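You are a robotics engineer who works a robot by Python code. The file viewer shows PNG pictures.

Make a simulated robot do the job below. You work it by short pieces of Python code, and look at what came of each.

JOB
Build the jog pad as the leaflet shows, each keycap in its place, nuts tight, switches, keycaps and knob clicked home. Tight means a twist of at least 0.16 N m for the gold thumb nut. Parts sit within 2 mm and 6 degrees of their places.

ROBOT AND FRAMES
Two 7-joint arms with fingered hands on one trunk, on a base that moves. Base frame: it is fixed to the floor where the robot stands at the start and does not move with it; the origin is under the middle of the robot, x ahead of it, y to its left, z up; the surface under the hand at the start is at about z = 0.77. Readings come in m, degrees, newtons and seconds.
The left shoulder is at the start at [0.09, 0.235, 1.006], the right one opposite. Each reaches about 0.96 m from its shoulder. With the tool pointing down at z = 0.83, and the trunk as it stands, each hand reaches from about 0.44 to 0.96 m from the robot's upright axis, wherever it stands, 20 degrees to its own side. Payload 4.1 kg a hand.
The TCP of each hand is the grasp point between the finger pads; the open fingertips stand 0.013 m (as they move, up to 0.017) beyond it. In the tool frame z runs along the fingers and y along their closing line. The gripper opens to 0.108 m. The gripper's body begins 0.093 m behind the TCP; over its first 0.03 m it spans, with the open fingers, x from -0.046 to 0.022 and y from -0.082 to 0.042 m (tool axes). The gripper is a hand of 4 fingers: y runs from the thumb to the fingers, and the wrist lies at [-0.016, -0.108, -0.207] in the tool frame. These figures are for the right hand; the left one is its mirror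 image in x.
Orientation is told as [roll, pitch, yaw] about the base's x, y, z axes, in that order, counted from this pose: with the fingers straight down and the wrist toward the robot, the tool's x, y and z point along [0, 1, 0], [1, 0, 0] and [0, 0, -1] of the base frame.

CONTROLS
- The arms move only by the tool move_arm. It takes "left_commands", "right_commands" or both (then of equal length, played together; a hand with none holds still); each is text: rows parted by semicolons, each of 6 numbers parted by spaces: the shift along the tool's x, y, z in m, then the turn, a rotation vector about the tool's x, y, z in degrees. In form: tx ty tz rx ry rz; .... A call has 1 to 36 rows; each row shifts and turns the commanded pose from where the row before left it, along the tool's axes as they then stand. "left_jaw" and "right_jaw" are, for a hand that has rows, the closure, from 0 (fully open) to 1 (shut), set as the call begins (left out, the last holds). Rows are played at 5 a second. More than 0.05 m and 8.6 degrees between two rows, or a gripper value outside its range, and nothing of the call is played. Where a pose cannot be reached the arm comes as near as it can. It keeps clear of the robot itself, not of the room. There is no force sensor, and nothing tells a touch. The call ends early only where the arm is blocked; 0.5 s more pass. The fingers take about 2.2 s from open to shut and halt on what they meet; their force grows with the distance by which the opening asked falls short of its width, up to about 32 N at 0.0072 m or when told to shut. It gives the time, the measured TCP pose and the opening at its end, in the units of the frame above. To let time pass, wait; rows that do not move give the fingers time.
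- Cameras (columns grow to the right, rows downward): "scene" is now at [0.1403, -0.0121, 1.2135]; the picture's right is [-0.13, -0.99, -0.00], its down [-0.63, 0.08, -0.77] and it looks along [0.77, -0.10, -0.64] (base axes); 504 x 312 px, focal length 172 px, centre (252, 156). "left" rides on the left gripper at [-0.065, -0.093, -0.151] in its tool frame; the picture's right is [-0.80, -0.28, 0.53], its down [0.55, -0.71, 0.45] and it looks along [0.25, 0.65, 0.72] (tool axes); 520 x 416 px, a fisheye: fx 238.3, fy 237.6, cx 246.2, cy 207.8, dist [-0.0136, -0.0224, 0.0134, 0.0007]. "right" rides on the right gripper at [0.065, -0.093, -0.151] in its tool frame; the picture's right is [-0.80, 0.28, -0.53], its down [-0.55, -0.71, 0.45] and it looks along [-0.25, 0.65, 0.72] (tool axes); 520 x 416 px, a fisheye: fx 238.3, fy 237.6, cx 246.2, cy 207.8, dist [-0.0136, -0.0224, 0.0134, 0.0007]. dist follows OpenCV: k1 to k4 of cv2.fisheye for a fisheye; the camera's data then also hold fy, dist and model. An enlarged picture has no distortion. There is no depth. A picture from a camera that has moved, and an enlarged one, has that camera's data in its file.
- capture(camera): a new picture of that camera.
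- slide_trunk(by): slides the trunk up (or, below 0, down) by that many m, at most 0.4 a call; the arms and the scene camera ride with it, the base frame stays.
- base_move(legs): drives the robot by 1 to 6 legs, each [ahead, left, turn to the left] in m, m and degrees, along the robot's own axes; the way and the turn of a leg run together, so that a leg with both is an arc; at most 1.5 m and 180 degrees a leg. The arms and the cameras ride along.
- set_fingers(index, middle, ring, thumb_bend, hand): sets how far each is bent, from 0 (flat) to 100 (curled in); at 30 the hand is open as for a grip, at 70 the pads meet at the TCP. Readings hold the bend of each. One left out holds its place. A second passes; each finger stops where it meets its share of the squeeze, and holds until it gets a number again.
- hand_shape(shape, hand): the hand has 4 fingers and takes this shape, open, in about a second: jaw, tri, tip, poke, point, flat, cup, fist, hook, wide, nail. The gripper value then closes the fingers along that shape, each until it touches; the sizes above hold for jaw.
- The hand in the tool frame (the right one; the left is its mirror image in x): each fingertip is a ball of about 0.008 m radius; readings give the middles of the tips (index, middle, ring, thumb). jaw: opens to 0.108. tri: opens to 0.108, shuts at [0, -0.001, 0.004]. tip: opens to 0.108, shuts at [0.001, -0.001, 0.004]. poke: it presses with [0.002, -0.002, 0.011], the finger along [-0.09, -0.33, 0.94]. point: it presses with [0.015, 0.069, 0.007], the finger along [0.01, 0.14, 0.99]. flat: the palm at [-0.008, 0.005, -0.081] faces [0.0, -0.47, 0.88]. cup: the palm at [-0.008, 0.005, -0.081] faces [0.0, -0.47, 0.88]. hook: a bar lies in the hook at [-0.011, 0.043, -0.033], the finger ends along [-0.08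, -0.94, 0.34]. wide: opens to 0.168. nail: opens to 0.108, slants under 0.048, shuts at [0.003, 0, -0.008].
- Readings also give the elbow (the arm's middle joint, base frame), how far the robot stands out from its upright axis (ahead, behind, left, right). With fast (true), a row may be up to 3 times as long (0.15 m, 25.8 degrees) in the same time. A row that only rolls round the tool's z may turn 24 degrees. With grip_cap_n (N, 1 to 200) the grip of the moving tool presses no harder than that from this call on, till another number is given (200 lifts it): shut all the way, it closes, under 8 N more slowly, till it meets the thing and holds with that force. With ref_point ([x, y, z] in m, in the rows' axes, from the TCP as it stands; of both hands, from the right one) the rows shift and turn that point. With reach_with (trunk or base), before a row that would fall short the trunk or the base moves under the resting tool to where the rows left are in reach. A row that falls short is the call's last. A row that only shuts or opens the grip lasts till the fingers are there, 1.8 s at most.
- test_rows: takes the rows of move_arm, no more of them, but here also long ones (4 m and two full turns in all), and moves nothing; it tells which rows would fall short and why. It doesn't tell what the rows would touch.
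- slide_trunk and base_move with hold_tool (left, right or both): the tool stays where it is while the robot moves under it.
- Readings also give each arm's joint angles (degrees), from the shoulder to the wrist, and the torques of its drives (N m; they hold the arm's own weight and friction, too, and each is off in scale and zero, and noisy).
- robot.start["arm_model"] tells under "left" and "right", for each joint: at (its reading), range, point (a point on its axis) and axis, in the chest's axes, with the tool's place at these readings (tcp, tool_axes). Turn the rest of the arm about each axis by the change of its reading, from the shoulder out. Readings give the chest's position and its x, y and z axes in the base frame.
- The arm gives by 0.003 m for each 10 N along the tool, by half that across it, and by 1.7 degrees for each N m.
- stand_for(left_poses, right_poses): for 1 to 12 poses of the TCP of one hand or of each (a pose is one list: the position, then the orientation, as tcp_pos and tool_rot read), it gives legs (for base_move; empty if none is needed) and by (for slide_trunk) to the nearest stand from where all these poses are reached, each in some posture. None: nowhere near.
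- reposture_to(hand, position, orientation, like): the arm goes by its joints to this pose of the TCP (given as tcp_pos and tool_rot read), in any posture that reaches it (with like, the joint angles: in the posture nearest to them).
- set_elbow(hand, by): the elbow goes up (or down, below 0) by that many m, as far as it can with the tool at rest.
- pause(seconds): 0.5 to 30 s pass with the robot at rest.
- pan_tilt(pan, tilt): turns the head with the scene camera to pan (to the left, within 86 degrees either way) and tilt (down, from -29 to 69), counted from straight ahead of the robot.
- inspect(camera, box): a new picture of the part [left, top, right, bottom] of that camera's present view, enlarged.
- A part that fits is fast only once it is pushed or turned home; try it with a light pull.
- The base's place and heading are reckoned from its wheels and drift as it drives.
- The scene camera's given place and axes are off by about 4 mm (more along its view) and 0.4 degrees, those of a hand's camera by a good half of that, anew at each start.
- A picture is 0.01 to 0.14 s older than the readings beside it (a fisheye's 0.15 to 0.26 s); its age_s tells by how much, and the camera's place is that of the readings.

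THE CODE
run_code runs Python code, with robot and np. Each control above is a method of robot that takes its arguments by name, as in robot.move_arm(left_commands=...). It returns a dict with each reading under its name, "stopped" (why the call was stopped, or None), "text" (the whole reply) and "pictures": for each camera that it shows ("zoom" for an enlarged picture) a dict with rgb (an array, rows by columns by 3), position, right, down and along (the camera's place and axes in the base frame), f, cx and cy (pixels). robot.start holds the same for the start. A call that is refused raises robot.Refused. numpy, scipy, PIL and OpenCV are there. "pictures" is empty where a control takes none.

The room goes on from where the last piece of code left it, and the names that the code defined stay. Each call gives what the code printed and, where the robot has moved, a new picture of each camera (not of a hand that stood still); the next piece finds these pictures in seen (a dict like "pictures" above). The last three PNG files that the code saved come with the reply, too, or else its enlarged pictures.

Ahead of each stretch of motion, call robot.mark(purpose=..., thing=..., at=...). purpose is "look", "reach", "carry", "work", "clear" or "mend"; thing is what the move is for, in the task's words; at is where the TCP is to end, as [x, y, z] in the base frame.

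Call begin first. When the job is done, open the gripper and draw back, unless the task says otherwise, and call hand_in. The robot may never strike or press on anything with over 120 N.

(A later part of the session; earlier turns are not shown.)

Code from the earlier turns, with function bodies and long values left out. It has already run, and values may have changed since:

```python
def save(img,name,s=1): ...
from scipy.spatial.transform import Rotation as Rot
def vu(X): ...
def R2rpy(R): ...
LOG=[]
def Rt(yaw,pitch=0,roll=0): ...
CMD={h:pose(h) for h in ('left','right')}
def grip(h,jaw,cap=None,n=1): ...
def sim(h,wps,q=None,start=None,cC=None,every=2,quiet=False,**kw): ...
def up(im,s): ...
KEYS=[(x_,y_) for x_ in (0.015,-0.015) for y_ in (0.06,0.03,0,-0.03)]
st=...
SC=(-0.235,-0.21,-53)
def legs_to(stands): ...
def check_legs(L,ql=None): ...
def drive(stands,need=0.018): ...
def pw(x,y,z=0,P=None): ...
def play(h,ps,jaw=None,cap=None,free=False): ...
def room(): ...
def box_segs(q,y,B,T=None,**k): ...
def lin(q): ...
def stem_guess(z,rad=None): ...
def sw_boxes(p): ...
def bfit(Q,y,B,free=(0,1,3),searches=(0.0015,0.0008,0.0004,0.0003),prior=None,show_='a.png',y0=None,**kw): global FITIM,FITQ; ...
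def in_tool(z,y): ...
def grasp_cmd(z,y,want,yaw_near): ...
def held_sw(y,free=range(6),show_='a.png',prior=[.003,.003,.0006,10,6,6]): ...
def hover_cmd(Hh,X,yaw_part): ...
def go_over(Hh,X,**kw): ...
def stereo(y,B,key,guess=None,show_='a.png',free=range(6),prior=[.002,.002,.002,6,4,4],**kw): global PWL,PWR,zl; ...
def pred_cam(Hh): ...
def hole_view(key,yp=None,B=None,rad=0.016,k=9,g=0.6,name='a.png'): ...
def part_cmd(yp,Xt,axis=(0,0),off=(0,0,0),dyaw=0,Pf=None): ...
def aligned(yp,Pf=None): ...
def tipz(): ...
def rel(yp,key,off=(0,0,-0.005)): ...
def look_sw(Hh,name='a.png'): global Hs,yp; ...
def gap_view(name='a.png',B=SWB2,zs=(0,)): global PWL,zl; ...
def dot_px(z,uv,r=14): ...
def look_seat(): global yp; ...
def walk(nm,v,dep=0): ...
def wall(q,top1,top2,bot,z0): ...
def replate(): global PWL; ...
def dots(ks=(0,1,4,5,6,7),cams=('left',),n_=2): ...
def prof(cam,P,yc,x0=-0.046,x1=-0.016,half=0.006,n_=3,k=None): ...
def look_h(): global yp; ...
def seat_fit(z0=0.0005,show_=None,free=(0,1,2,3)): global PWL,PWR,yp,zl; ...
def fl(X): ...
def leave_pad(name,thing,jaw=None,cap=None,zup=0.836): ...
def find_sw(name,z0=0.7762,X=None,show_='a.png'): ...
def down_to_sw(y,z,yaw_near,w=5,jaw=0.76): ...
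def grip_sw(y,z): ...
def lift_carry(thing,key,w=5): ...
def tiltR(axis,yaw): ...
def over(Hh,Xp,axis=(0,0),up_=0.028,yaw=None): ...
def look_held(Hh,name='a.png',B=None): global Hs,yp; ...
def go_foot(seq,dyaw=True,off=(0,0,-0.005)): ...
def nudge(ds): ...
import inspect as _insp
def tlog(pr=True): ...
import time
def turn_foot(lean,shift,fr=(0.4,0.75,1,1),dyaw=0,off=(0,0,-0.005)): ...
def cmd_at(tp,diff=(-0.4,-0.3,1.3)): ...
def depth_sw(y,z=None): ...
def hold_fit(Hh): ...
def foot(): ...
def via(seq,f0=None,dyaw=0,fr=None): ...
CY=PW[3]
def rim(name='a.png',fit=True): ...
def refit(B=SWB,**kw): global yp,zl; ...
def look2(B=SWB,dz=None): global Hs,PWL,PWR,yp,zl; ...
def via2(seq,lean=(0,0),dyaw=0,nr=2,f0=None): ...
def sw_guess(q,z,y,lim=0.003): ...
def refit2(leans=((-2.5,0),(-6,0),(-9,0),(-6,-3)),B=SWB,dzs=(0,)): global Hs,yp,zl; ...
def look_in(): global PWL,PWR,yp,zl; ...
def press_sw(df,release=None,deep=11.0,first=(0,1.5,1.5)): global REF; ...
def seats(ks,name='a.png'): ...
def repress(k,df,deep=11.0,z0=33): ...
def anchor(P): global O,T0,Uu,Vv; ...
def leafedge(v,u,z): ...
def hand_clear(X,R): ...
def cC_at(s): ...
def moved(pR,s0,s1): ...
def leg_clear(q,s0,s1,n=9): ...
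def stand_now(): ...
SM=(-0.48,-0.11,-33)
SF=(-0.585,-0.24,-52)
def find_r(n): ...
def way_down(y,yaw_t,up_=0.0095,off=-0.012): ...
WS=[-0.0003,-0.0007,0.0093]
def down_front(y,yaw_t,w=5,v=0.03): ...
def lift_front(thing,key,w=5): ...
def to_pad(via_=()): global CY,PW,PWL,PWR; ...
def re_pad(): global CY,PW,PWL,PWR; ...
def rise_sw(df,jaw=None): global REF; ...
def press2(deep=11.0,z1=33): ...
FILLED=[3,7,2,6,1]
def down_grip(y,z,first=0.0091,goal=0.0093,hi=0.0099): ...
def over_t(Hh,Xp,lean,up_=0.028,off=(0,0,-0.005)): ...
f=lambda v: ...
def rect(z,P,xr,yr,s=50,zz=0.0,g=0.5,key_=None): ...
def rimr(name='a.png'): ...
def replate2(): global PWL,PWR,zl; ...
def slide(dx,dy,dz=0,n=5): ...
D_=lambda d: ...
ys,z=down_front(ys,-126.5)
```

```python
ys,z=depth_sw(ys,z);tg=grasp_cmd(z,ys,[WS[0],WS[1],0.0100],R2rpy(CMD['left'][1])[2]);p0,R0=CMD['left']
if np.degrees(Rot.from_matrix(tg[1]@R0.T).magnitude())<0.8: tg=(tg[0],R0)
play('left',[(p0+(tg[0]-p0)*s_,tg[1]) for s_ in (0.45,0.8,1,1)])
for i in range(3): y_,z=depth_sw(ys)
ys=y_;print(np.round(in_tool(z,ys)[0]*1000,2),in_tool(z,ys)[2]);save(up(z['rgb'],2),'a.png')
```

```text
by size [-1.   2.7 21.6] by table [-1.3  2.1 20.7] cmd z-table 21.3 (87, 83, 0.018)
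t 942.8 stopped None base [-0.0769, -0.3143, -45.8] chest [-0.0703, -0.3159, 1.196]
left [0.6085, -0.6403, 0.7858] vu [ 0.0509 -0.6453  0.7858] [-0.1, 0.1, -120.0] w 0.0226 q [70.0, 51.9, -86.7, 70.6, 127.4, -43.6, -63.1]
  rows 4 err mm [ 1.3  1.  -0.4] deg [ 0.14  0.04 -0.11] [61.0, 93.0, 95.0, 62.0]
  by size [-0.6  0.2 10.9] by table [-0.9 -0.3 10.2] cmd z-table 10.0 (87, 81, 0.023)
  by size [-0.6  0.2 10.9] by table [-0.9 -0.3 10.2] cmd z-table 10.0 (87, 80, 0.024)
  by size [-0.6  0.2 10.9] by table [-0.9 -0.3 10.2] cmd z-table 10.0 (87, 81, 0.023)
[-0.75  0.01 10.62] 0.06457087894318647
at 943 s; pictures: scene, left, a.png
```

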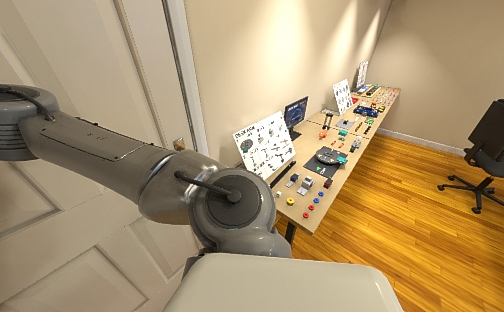

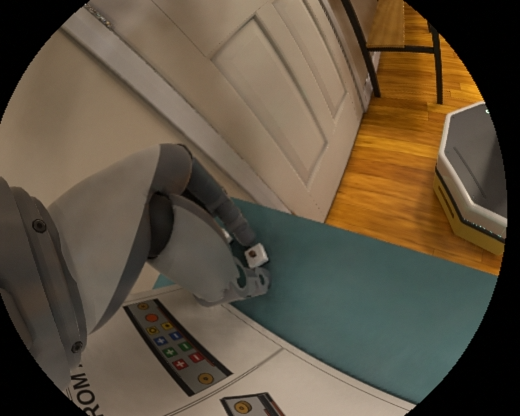

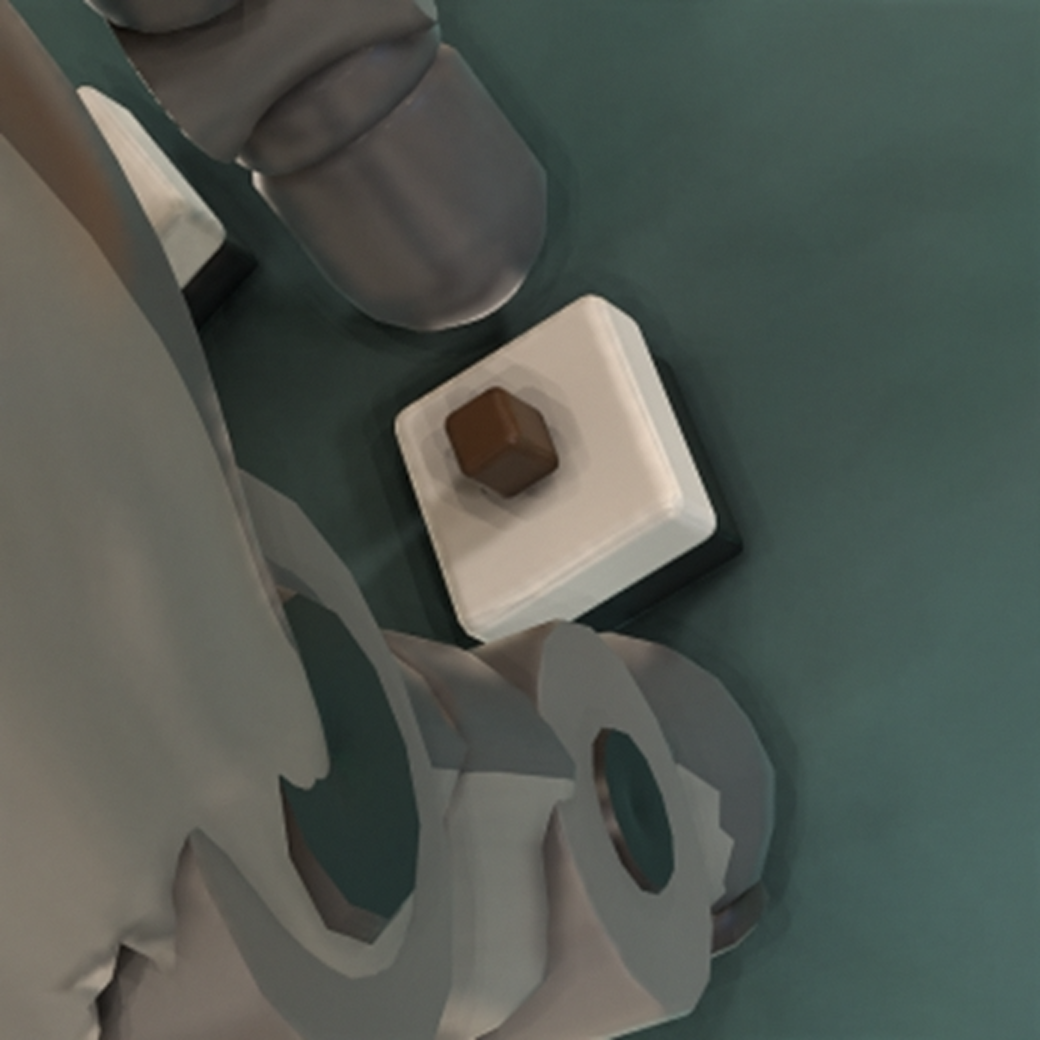

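```python
p0,R0=CMD['left'];play('left',[(p0+[0,0,-0.0009],R0)]);ys,z=depth_sw(ys);h=in_tool(z,ys)[0][2];print(h)
if 0.0089<h<0.0101:
    grip('left',1.0,5);ys,Hs,z=held_sw(ys)
```

```text
t 943.5 stopped None base [-0.0769, -0.3143, -45.8] chest [-0.0711, -0.3145, 1.199]
left [0.6088, -0.6398, 0.7843] vu [ 0.0513 -0.6448  0.7843] [0.0, 0.2, -120.0] w 0.0226 q [70.2, 51.7, -87.7, 70.3, 128.3, -43.0, -63.8]
  rows 1 err mm [ 1.6  1.5 -1. ] deg [ 0.17 -0.1  -0.11] [61.0, 93.0, 95.0, 62.0]
  by size [-1.4 -0.4  9.6] by table [-1.2 -0.1 10.1] cmd z-table 9.1 (90, 85, 0.027)
0.009779379092938774
t 944.8 stopped None base [-0.0769, -0.3143, -45.8] chest [-0.0713, -0.3145, 1.1989]
left [0.6088, -0.6393, 0.786] vu [ 0.0513 -0.6443  0.786 ] [-0.1, 0.1, -120.0] w 0.0131 q [70.3, 51.7, -87.7, 70.2, 128.4, -43.1, -63.9]
   [65.0, 96.0, 98.0, 66.0] [[-0.0009, 0.0143, 0.0033], [0.0097, -0.0027, -0.0565], [0.0272, -0.0074, -0.0651], [-0.0005, -0.0127, 0.003]]
bfit [  0.6084  -0.6387   0.7779 -29.8443  -0.113    1.1097] (68, 58, 0.023)
  in tool [-0.8 -0.1  8.6] yaw 0.1 axis in tool [-0.2  1. ]
at 945 s; pictures: scene, left, a.png
```

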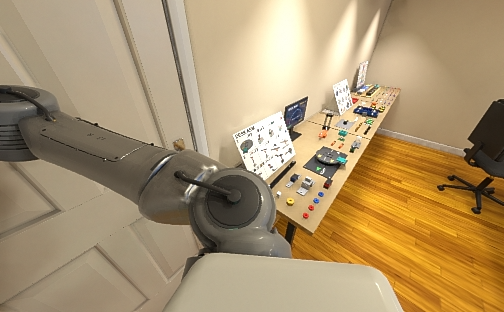

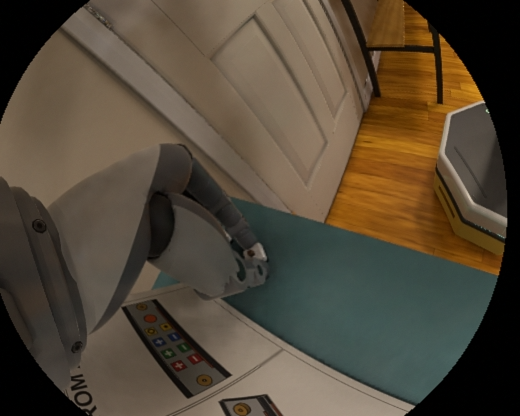

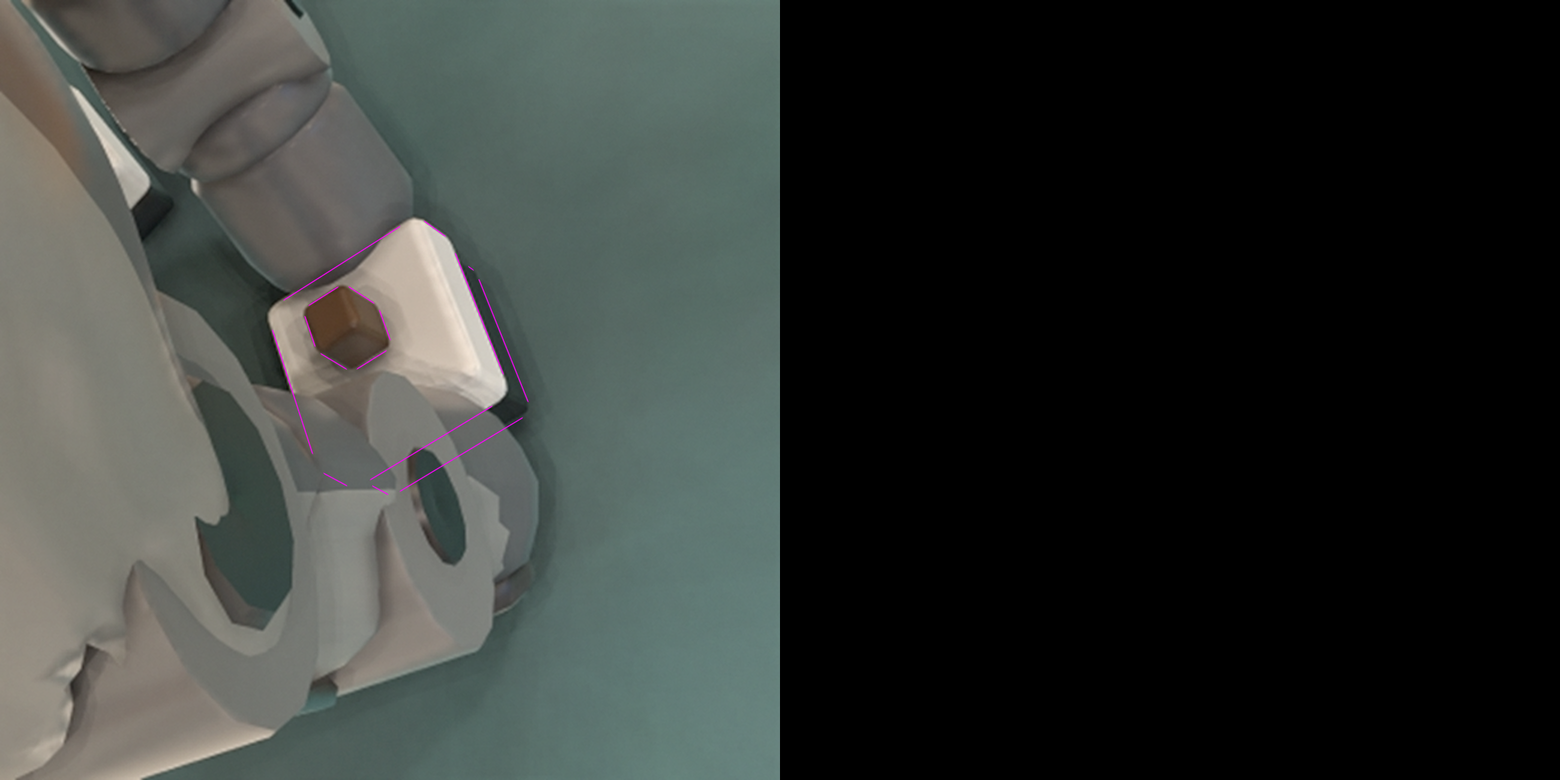

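```python
key=KEYS[0];Hs=(Hs[0]*0.0098/0.0098+np.array([0.0005,0.0006,0.001]),Hs[1])
lift_front('switch',key); ys,Hs,z=held_sw(pred_cam(Hs),prior=[.003,.003,.001,10,6,6])
```

```text
rows 10 worst (0.038, 'leaf', 2, 0) end [ 111   79 -146  119  163   -2  -69] short
t 948.3 stopped None base [-0.0769, -0.3144, -45.8] chest [-0.0706, -0.3135, 1.1965]
left [0.5304, -0.4184, 0.8755] vu [-0.001  -0.4158  0.8755] [-0.2, -0.1, -91.9] w 0.0137 q [8.4, 78.5, -22.0, 128.5, 73.8, -49.3, -1.9]
  rows 10 err mm [1.3 0.6 0.5] deg [-0.09  0.2  -0.1 ] [65.0, 100.0, 100.0, 66.0]
(0.118, 'leaf')
bfit [ 0.5294 -0.4187  0.8664 -1.7599 -0.4685  1.5595] (66, 56, 0.029)
  in tool [-0.8 -0.2  8.4] yaw 0.0 axis in tool [-0.6  1.6]
at 948 s; pictures: scene, left, a.png
```

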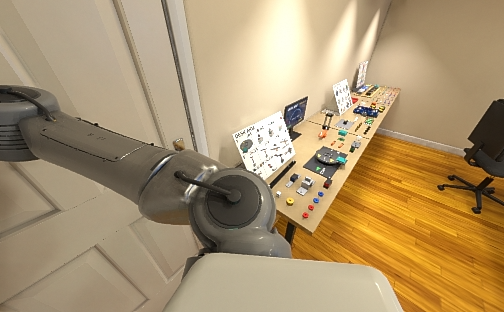

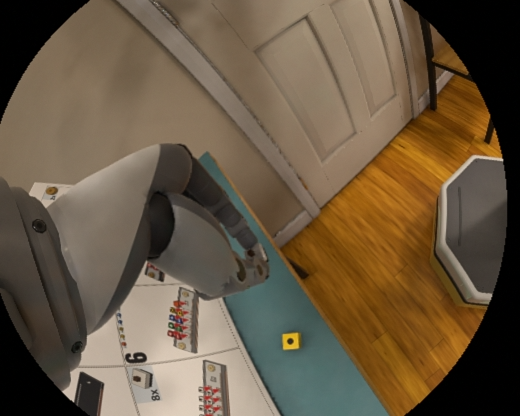

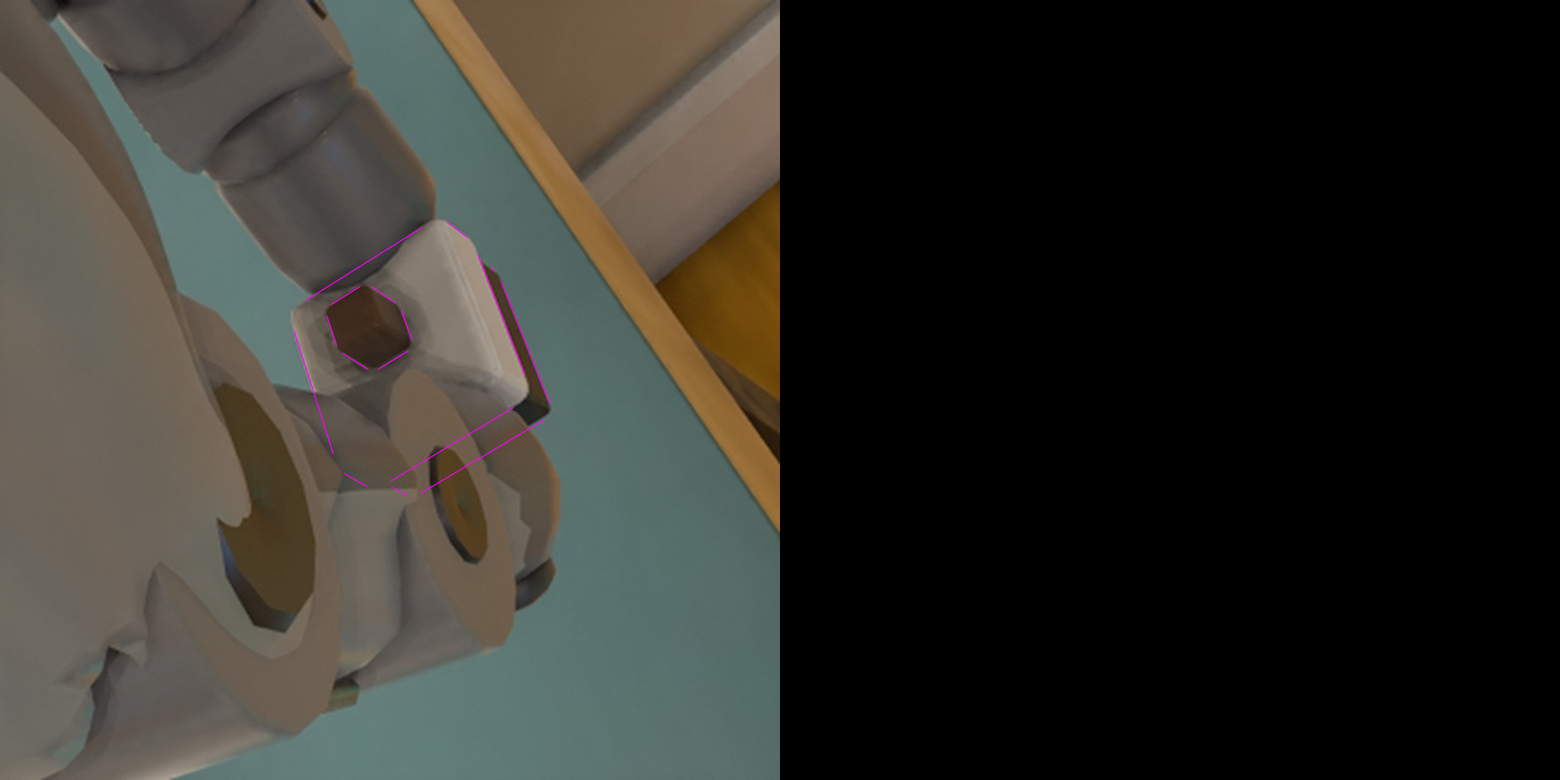

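```python
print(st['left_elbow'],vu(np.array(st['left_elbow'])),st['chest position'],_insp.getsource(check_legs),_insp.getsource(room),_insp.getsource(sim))
print(check_legs(legs_to([SM,SC])))
```

```text
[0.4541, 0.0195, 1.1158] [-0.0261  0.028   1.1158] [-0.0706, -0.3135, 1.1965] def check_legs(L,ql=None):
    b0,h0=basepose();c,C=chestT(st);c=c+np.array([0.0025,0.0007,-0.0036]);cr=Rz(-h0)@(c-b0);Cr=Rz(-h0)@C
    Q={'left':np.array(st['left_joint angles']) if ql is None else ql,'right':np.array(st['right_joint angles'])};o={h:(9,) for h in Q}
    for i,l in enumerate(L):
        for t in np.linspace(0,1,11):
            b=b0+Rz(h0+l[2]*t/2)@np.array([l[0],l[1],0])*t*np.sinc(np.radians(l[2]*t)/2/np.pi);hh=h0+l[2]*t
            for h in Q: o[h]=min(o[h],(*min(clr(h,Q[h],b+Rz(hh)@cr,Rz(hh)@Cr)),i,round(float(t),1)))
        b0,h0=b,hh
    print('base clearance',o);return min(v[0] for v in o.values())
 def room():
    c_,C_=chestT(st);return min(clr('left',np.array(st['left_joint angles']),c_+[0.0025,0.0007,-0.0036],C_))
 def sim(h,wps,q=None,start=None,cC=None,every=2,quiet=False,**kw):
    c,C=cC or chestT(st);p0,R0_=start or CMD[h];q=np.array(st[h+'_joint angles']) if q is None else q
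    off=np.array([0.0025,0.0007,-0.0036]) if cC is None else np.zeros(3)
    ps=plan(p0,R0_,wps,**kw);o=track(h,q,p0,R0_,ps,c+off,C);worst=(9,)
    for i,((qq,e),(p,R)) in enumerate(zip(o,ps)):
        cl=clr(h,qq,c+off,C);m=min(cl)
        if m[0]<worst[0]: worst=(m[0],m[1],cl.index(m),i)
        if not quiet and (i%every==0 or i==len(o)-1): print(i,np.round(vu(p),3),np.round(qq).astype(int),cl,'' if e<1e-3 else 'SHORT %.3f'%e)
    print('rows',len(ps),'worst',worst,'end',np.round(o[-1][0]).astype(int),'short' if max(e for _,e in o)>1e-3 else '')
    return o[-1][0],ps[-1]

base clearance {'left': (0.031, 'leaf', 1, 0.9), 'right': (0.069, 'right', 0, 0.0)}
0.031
at 948 s; pictures: none, as the robot has not moved
```

```python
to_pad([SM]); re_pad()
def over_sim(Hh,Xp,lean,up_=0.028,off=(0,0,-0.005),**kw):
    a=np.degrees(np.arctan2(Hh[1][0,0],Hh[1][1,0]));a=(a+45)%90-45;R=tiltR(lean,CY)@Rt(CY-90-a);X=pw(*Xp)-R@(Hh[0]+Hh[1]@off);w=[(X+[0,0,up_],R),(X,R)]
    return sim('left',w,v=0.04,w=6,blend=0.02,every=1,**kw)
o=over_sim(Hs,[key[0]+.0012,key[1]+.0015,0.004],(-2.2,1.0))
```

```text
base clearance {'left': (0.031, 'leaf', 1, 0.9), 'right': (0.069, 'right', 0, 0.0)}
t 952.1 stopped None base [0.2742, -0.2382, -46.4] chest [0.2801, -0.2381, 1.1962]
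left [0.8802, -0.3492, 0.8755] vu [ 0.3545 -0.3876  0.8755] [-0.2, -0.1, -92.3] w 0.0127 q [8.5, 78.5, -22.0, 128.5, 73.9, -49.4, -2.0]
efit [ 0.9479 -0.5609  0.7902  9.16    0.      0.    ] n 298 inl 296 med 0.088
anchor [ 0.481  -0.0051  0.    ] 6.61
efit [ 0.9478 -0.561   0.7903  9.1378  0.      0.    ] n 298 inl 296 med 0.083
moved [ 0.5 -0.1  0.  -0. ]
anchor [ 0.4817 -0.0049  0.    ] 6.59
0 [ 0.361 -0.401  0.872] [ 12  76 -24 127  72 -51   0] ((0.053, 'leaf'), (0.074, 'back'), (0.044, 'leaf')) 
1 [ 0.371 -0.429  0.864] [ 16  72 -27 124  68 -54   2] ((0.053, 'leaf'), (0.069, 'back'), (0.05, 'leaf')) 
2 [ 0.384 -0.463  0.855] [ 21  66 -30 119  64 -56   5] ((0.054, 'leaf'), (0.063, 'back'), (0.059, 'leaf')) 
3 [ 0.396 -0.497  0.846] [ 25  62 -32 114  60 -57   6] ((0.058, 'leaf'), (0.057, 'back'), (0.061, 'back')) 
4 [ 0.409 -0.531  0.836] [ 29  57 -35 108  56 -58   8] ((0.06, 'chart'), (0.051, 'back'), (0.05, 'back')) 
5 [ 0.413 -0.544  0.817] [ 29  54 -36 104  54 -57   7] ((0.062, 'chart'), (0.049, 'back'), (0.045, 'back')) 
6 [ 0.414 -0.544  0.805] [ 29  54 -36 103  53 -56   7] ((0.063, 'chart'), (0.049, 'back'), (0.045, 'back')) 
rows 7 worst (0.044, 'leaf', 2, 0) end [ 29  54 -36 103  53 -56   7]
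at 952 s; pictures: scene, right, left, 5411_zoom.png, 5413_zoom.png, 5415_zoom.png
```

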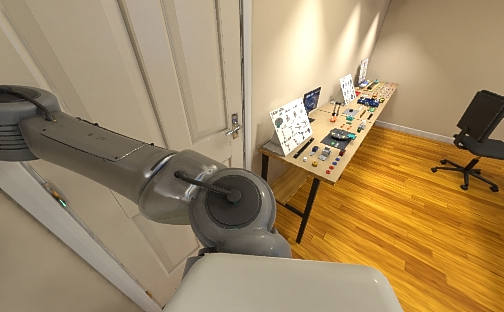

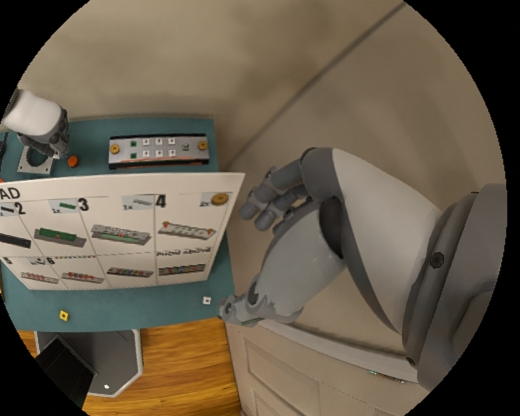

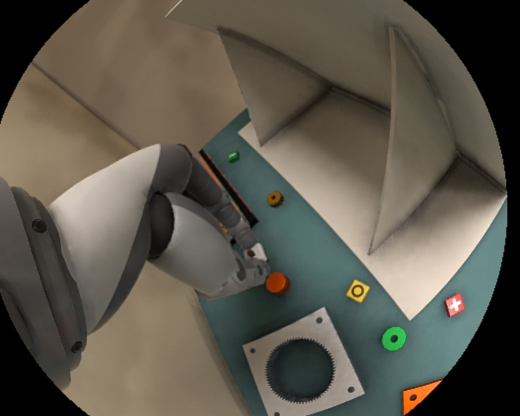

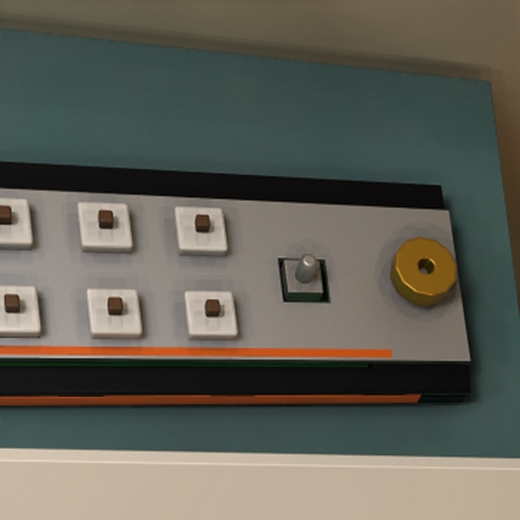

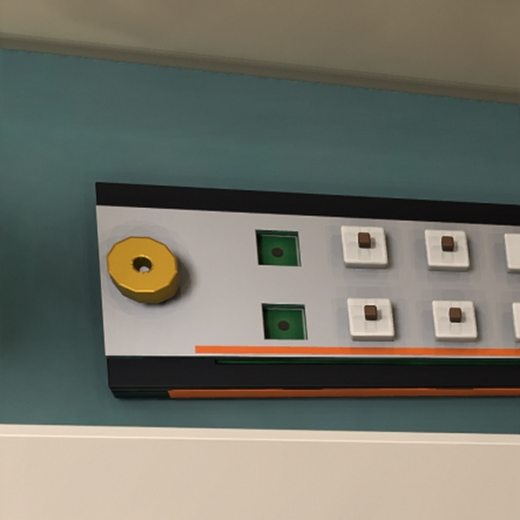

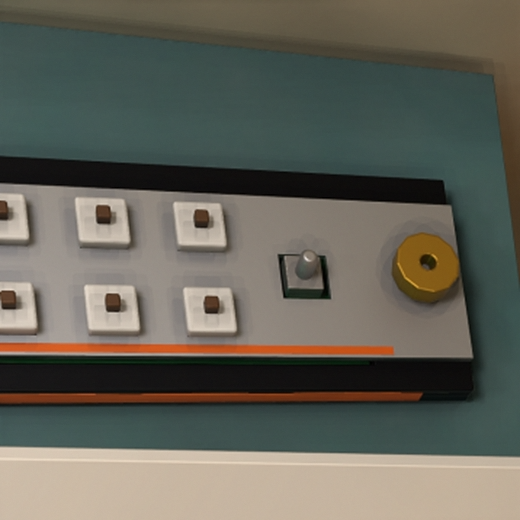

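```python
over_t(Hs,[key[0]+.0012,key[1]+.0018,0.004],(-2.2,1.0)); REF=[LOG[-1]]; time.sleep(0.3); look2();rimr('b.png')
```

```text
rows 7 worst (0.044, 'leaf', 2, 0) end [ 29  54 -36 103  53 -56   7] 
t 954.2 stopped None base [0.2741, -0.2382, -46.4] chest [0.2809, -0.2392, 1.197]
left [0.9557, -0.5, 0.805] vu [ 0.4141 -0.5462  0.805 ] [2.1, -1.0, -81.1] w 0.0127 q [28.4, 53.7, -36.3, 103.2, 53.5, -54.9, 6.2]
  rows 8 err mm [ 0.9 -2.5 -0.4] deg [-0.02  0.1  -0.17] [65.0, 100.0, 100.0, 66.0]
(0.044, 'back') yaw in tool 0.0
  foot [ 1.47 -0.12  2.96] yaw -0.7 axis [-3.2  0.5] | mono [ 1.44 -0.07  3.04] (55, 42, 0.024) right dx,dy [ 0.09 -0.13] dz -0.21 in tool [-0.5 -0.4  8.6]  n 161 inl 160 med 0.026
  F [0. 0. 0.] tips [[15.5, 45.3, 13.5], [16.0, 72.3, 13.4]]
  tool in plate [16.35 59.63 16.59] cmd [16.46 61.66 17.39] diff [-0.11 -2.03 -0.8 ] PWL [ 1.19 -1.06 -0.63] [9.18 0.13 0.06]
at 954 s; pictures: scene, left, a.png, b.png
```

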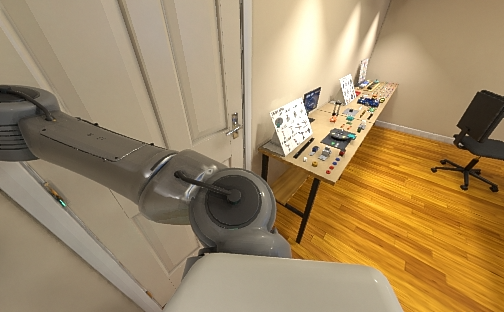

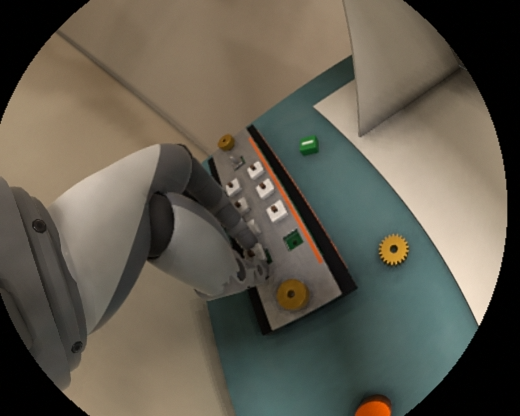

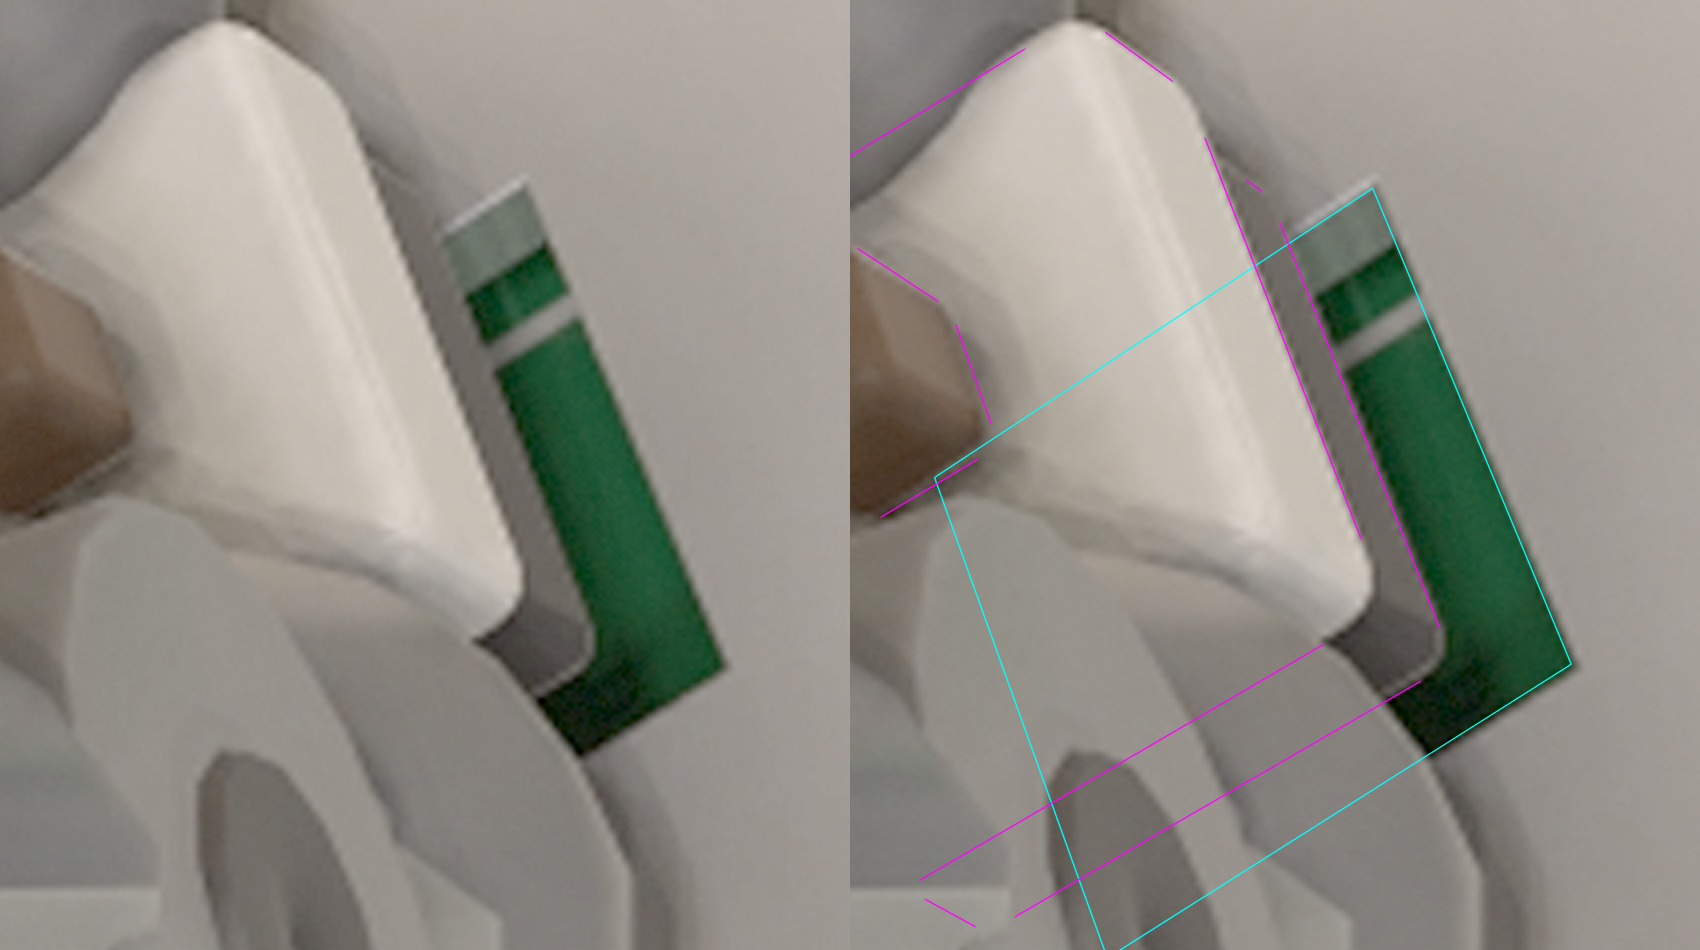

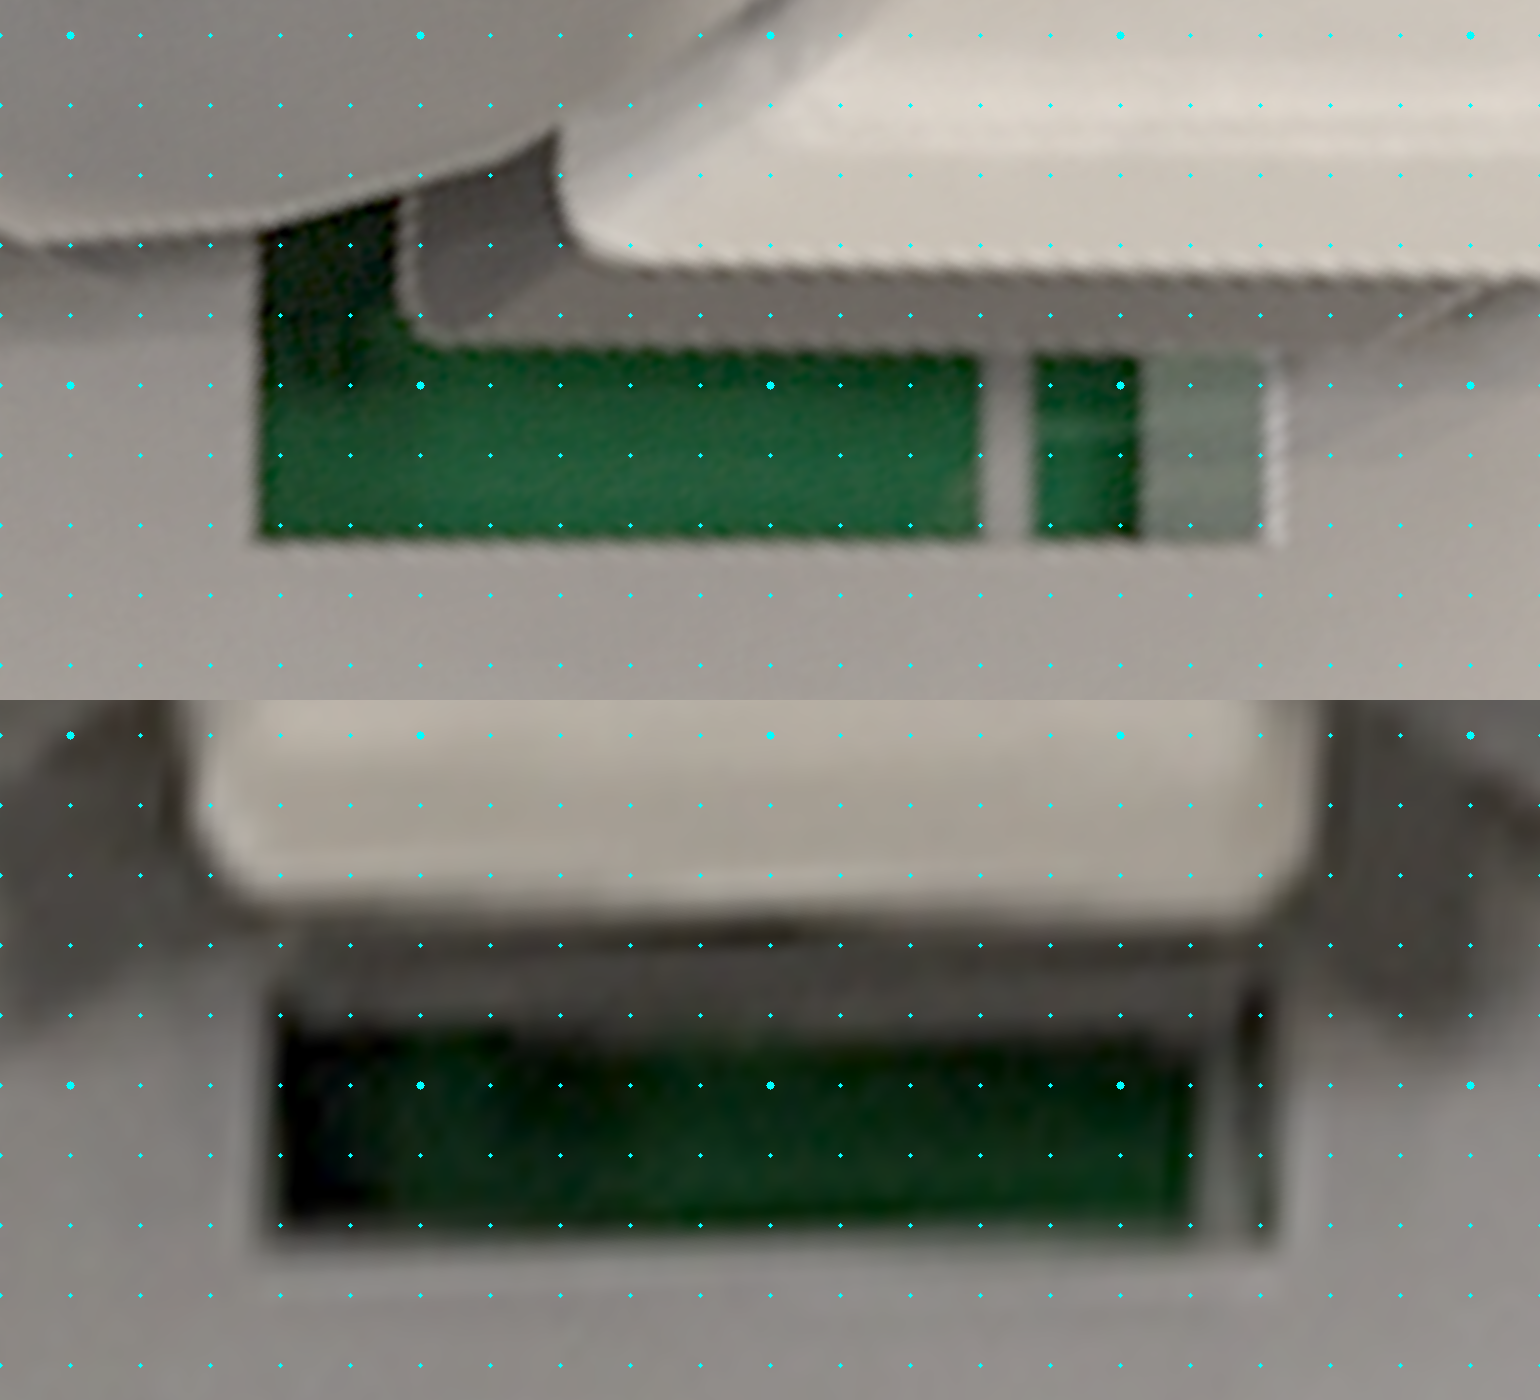

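```python
via([(0.9,-0.1,2.0),(0.3,-0.1,1.1),(0.1,-0.1,0.7),(0.1,-0.1,0.7)]);look2();rimr('b.png')
```

```text
t 955.5 stopped None base [0.2741, -0.2382, -46.4] chest [0.2809, -0.239, 1.197]
left [0.9539, -0.5002, 0.8023] vu [ 0.4123 -0.5462  0.8023] [2.2, -1.0, -81.1] w 0.0127 q [28.2, 53.5, -36.3, 103.3, 53.2, -54.8, 6.4]
  rows 4 err mm [ 0.4 -2.5 -0.8] deg [-0.   -0.   -0.17] [65.0, 100.0, 100.0, 66.0]
  foot [0.01 0.15 1.33] yaw -0.8 axis [-2.7  0.5] | mono [-0.02  0.2   1.41] (53, 39, 0.02) right dx,dy [ 0.01 -0.13] dz -0.19 in tool [-0.6 -0.5  8.6]  n 163 inl 163 med 0.024
  F [0.2 0.4 1.4] tips [[14.2, 45.5, 11.8], [14.7, 72.5, 11.7]]
  tool in plate [15.01 59.86 14.91] cmd [15.09 61.68 15.13] diff [-0.08 -1.82 -0.22] PWL [ 1.33  0.9  -1.  ] [ 9.28 -0.19 -0.03]
at 955 s; pictures: scene, a.png, b.png
```

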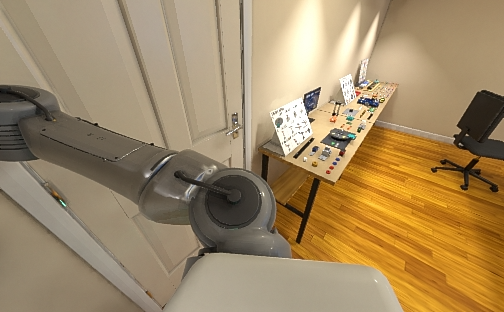

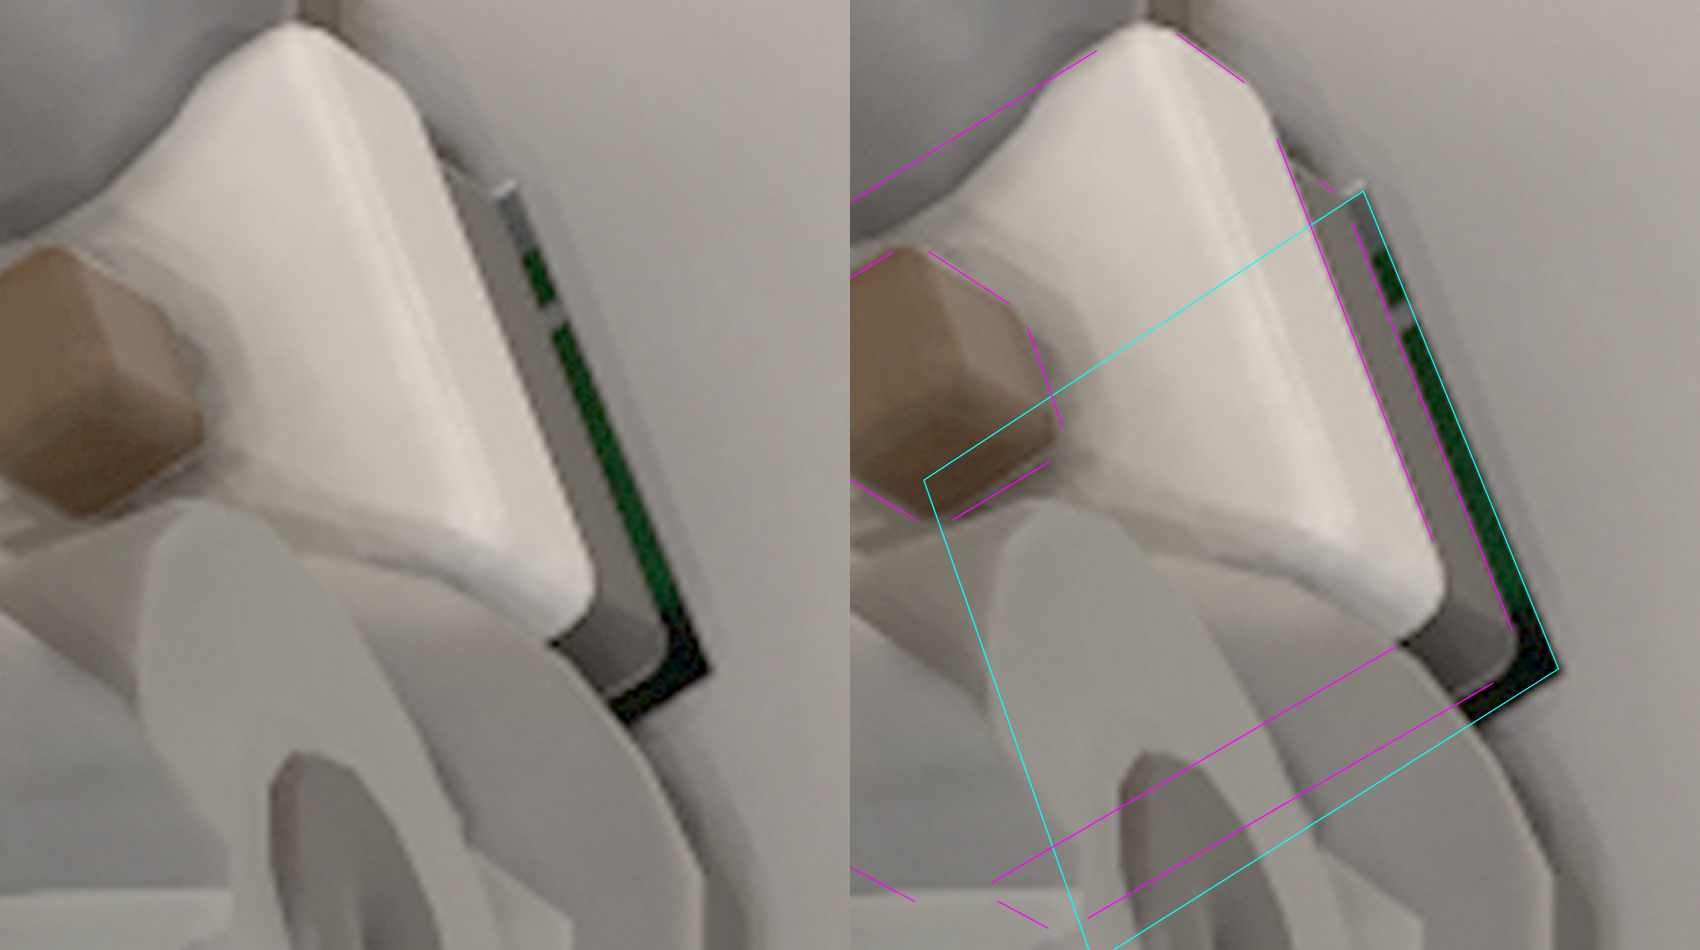

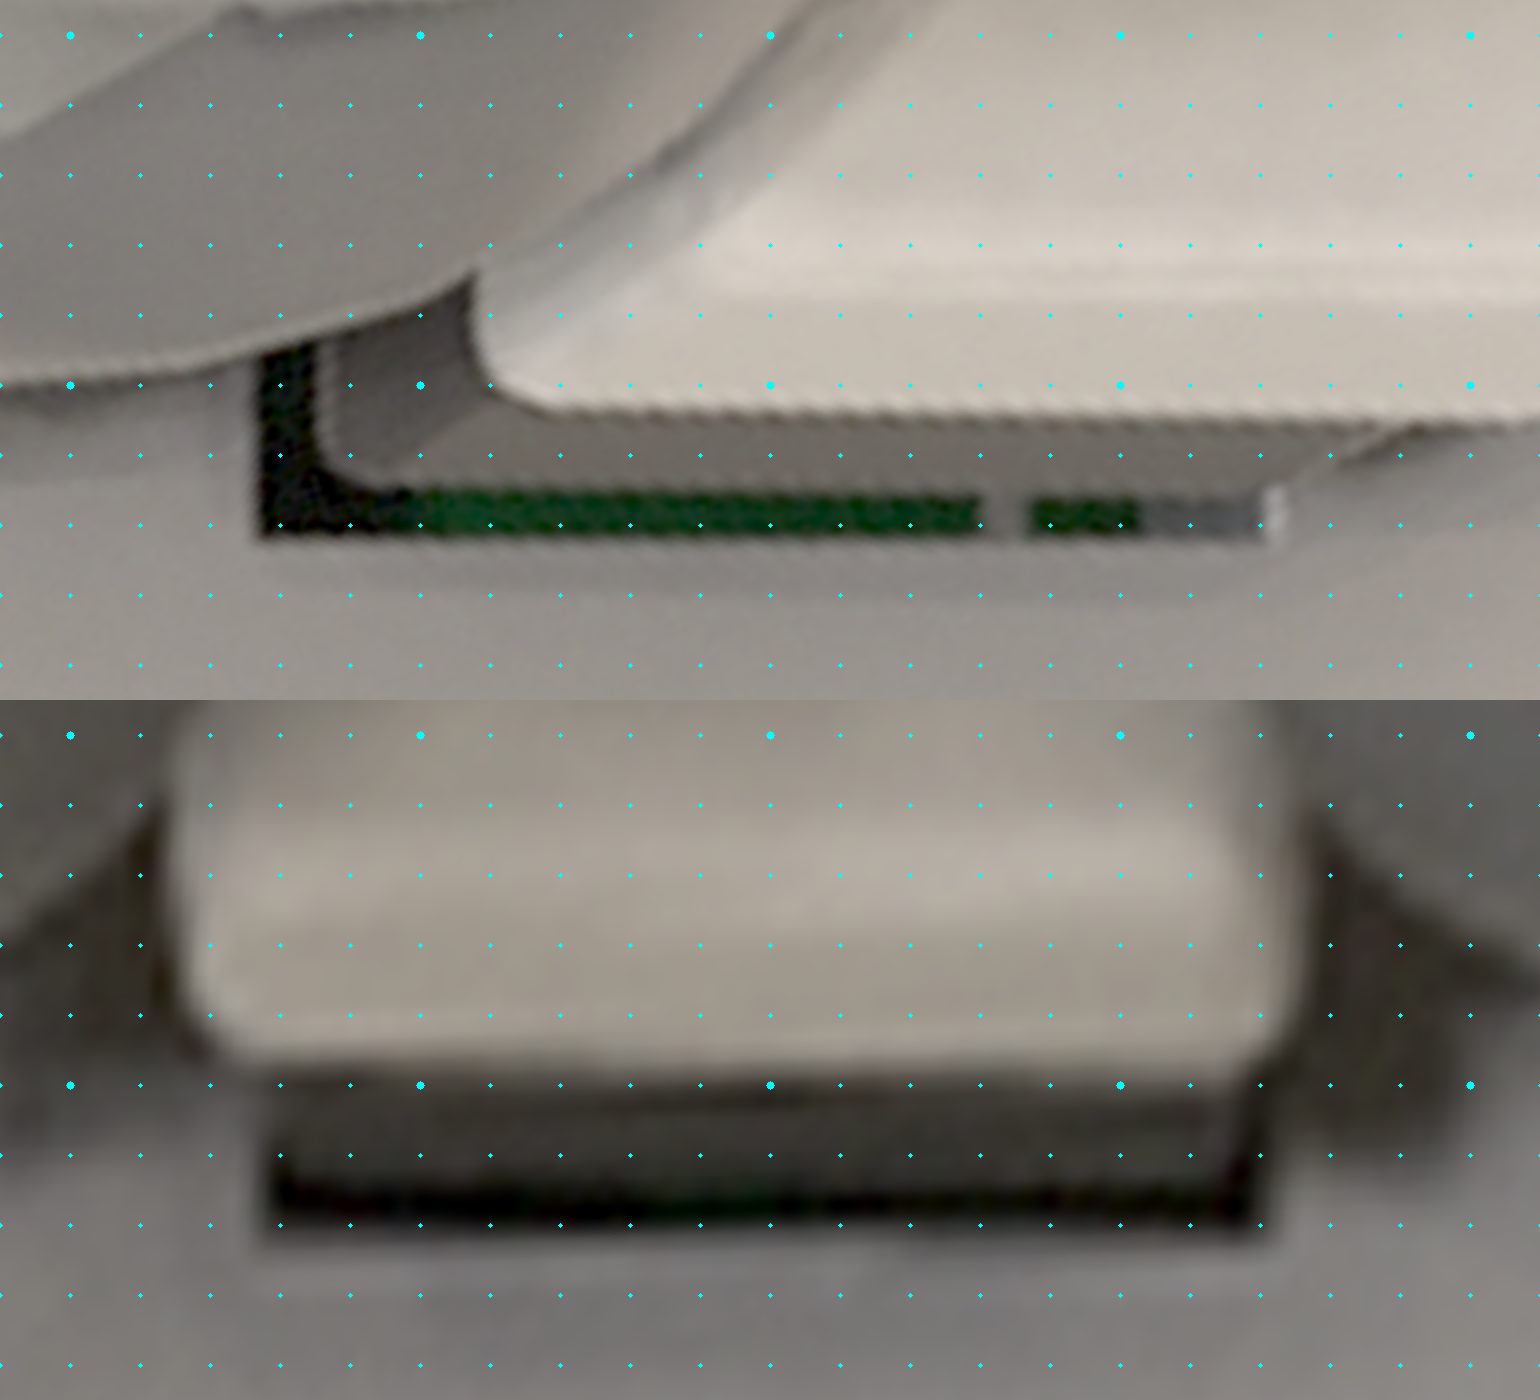

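```python
via([(0.03,0.13,0.7),(0.05,0.1,0.1),(0.05,0.1,-0.5),(0.05,0.1,-1.1),(0.05,0.1,-1.7)]);look2();rimr('b.png')
```

```text
t 957.0 stopped None base [0.2741, -0.2382, -46.4] chest [0.2805, -0.2389, 1.1971]
left [0.9554, -0.5003, 0.7994] vu [ 0.4138 -0.5464  0.7994] [2.2, -1.0, -81.1] w 0.0132 q [28.2, 53.3, -36.4, 103.0, 53.0, -54.7, 6.3]
  rows 5 err mm [ 1.9 -2.6 -0.7] deg [-0.   -0.   -0.17] [65.0, 100.0, 100.0, 66.0]
  foot [-0.22  0.05 -0.43] yaw -0.7 axis [-2.6  0.3] | mono [-0.24  0.08 -0.4 ] (66, 53, 0.023) right dx,dy [-0.01 -0.06] dz -0.09 in tool [-0.6 -0.5  8.6]  n 162 inl 162 med 0.021
  F [-0.1  1.   3.4] tips [[14.0, 45.4, 10.0], [14.4, 73.7, 9.7]]
  tool in plate [14.8  59.76 13.16] cmd [15.13 61.63 12.1 ] diff [-0.33 -1.87  1.06] PWL [ 0.85 -0.95 -0.98] [ 9.19 -0.2  -0.08]
at 957 s; pictures: scene, a.png, b.png
```

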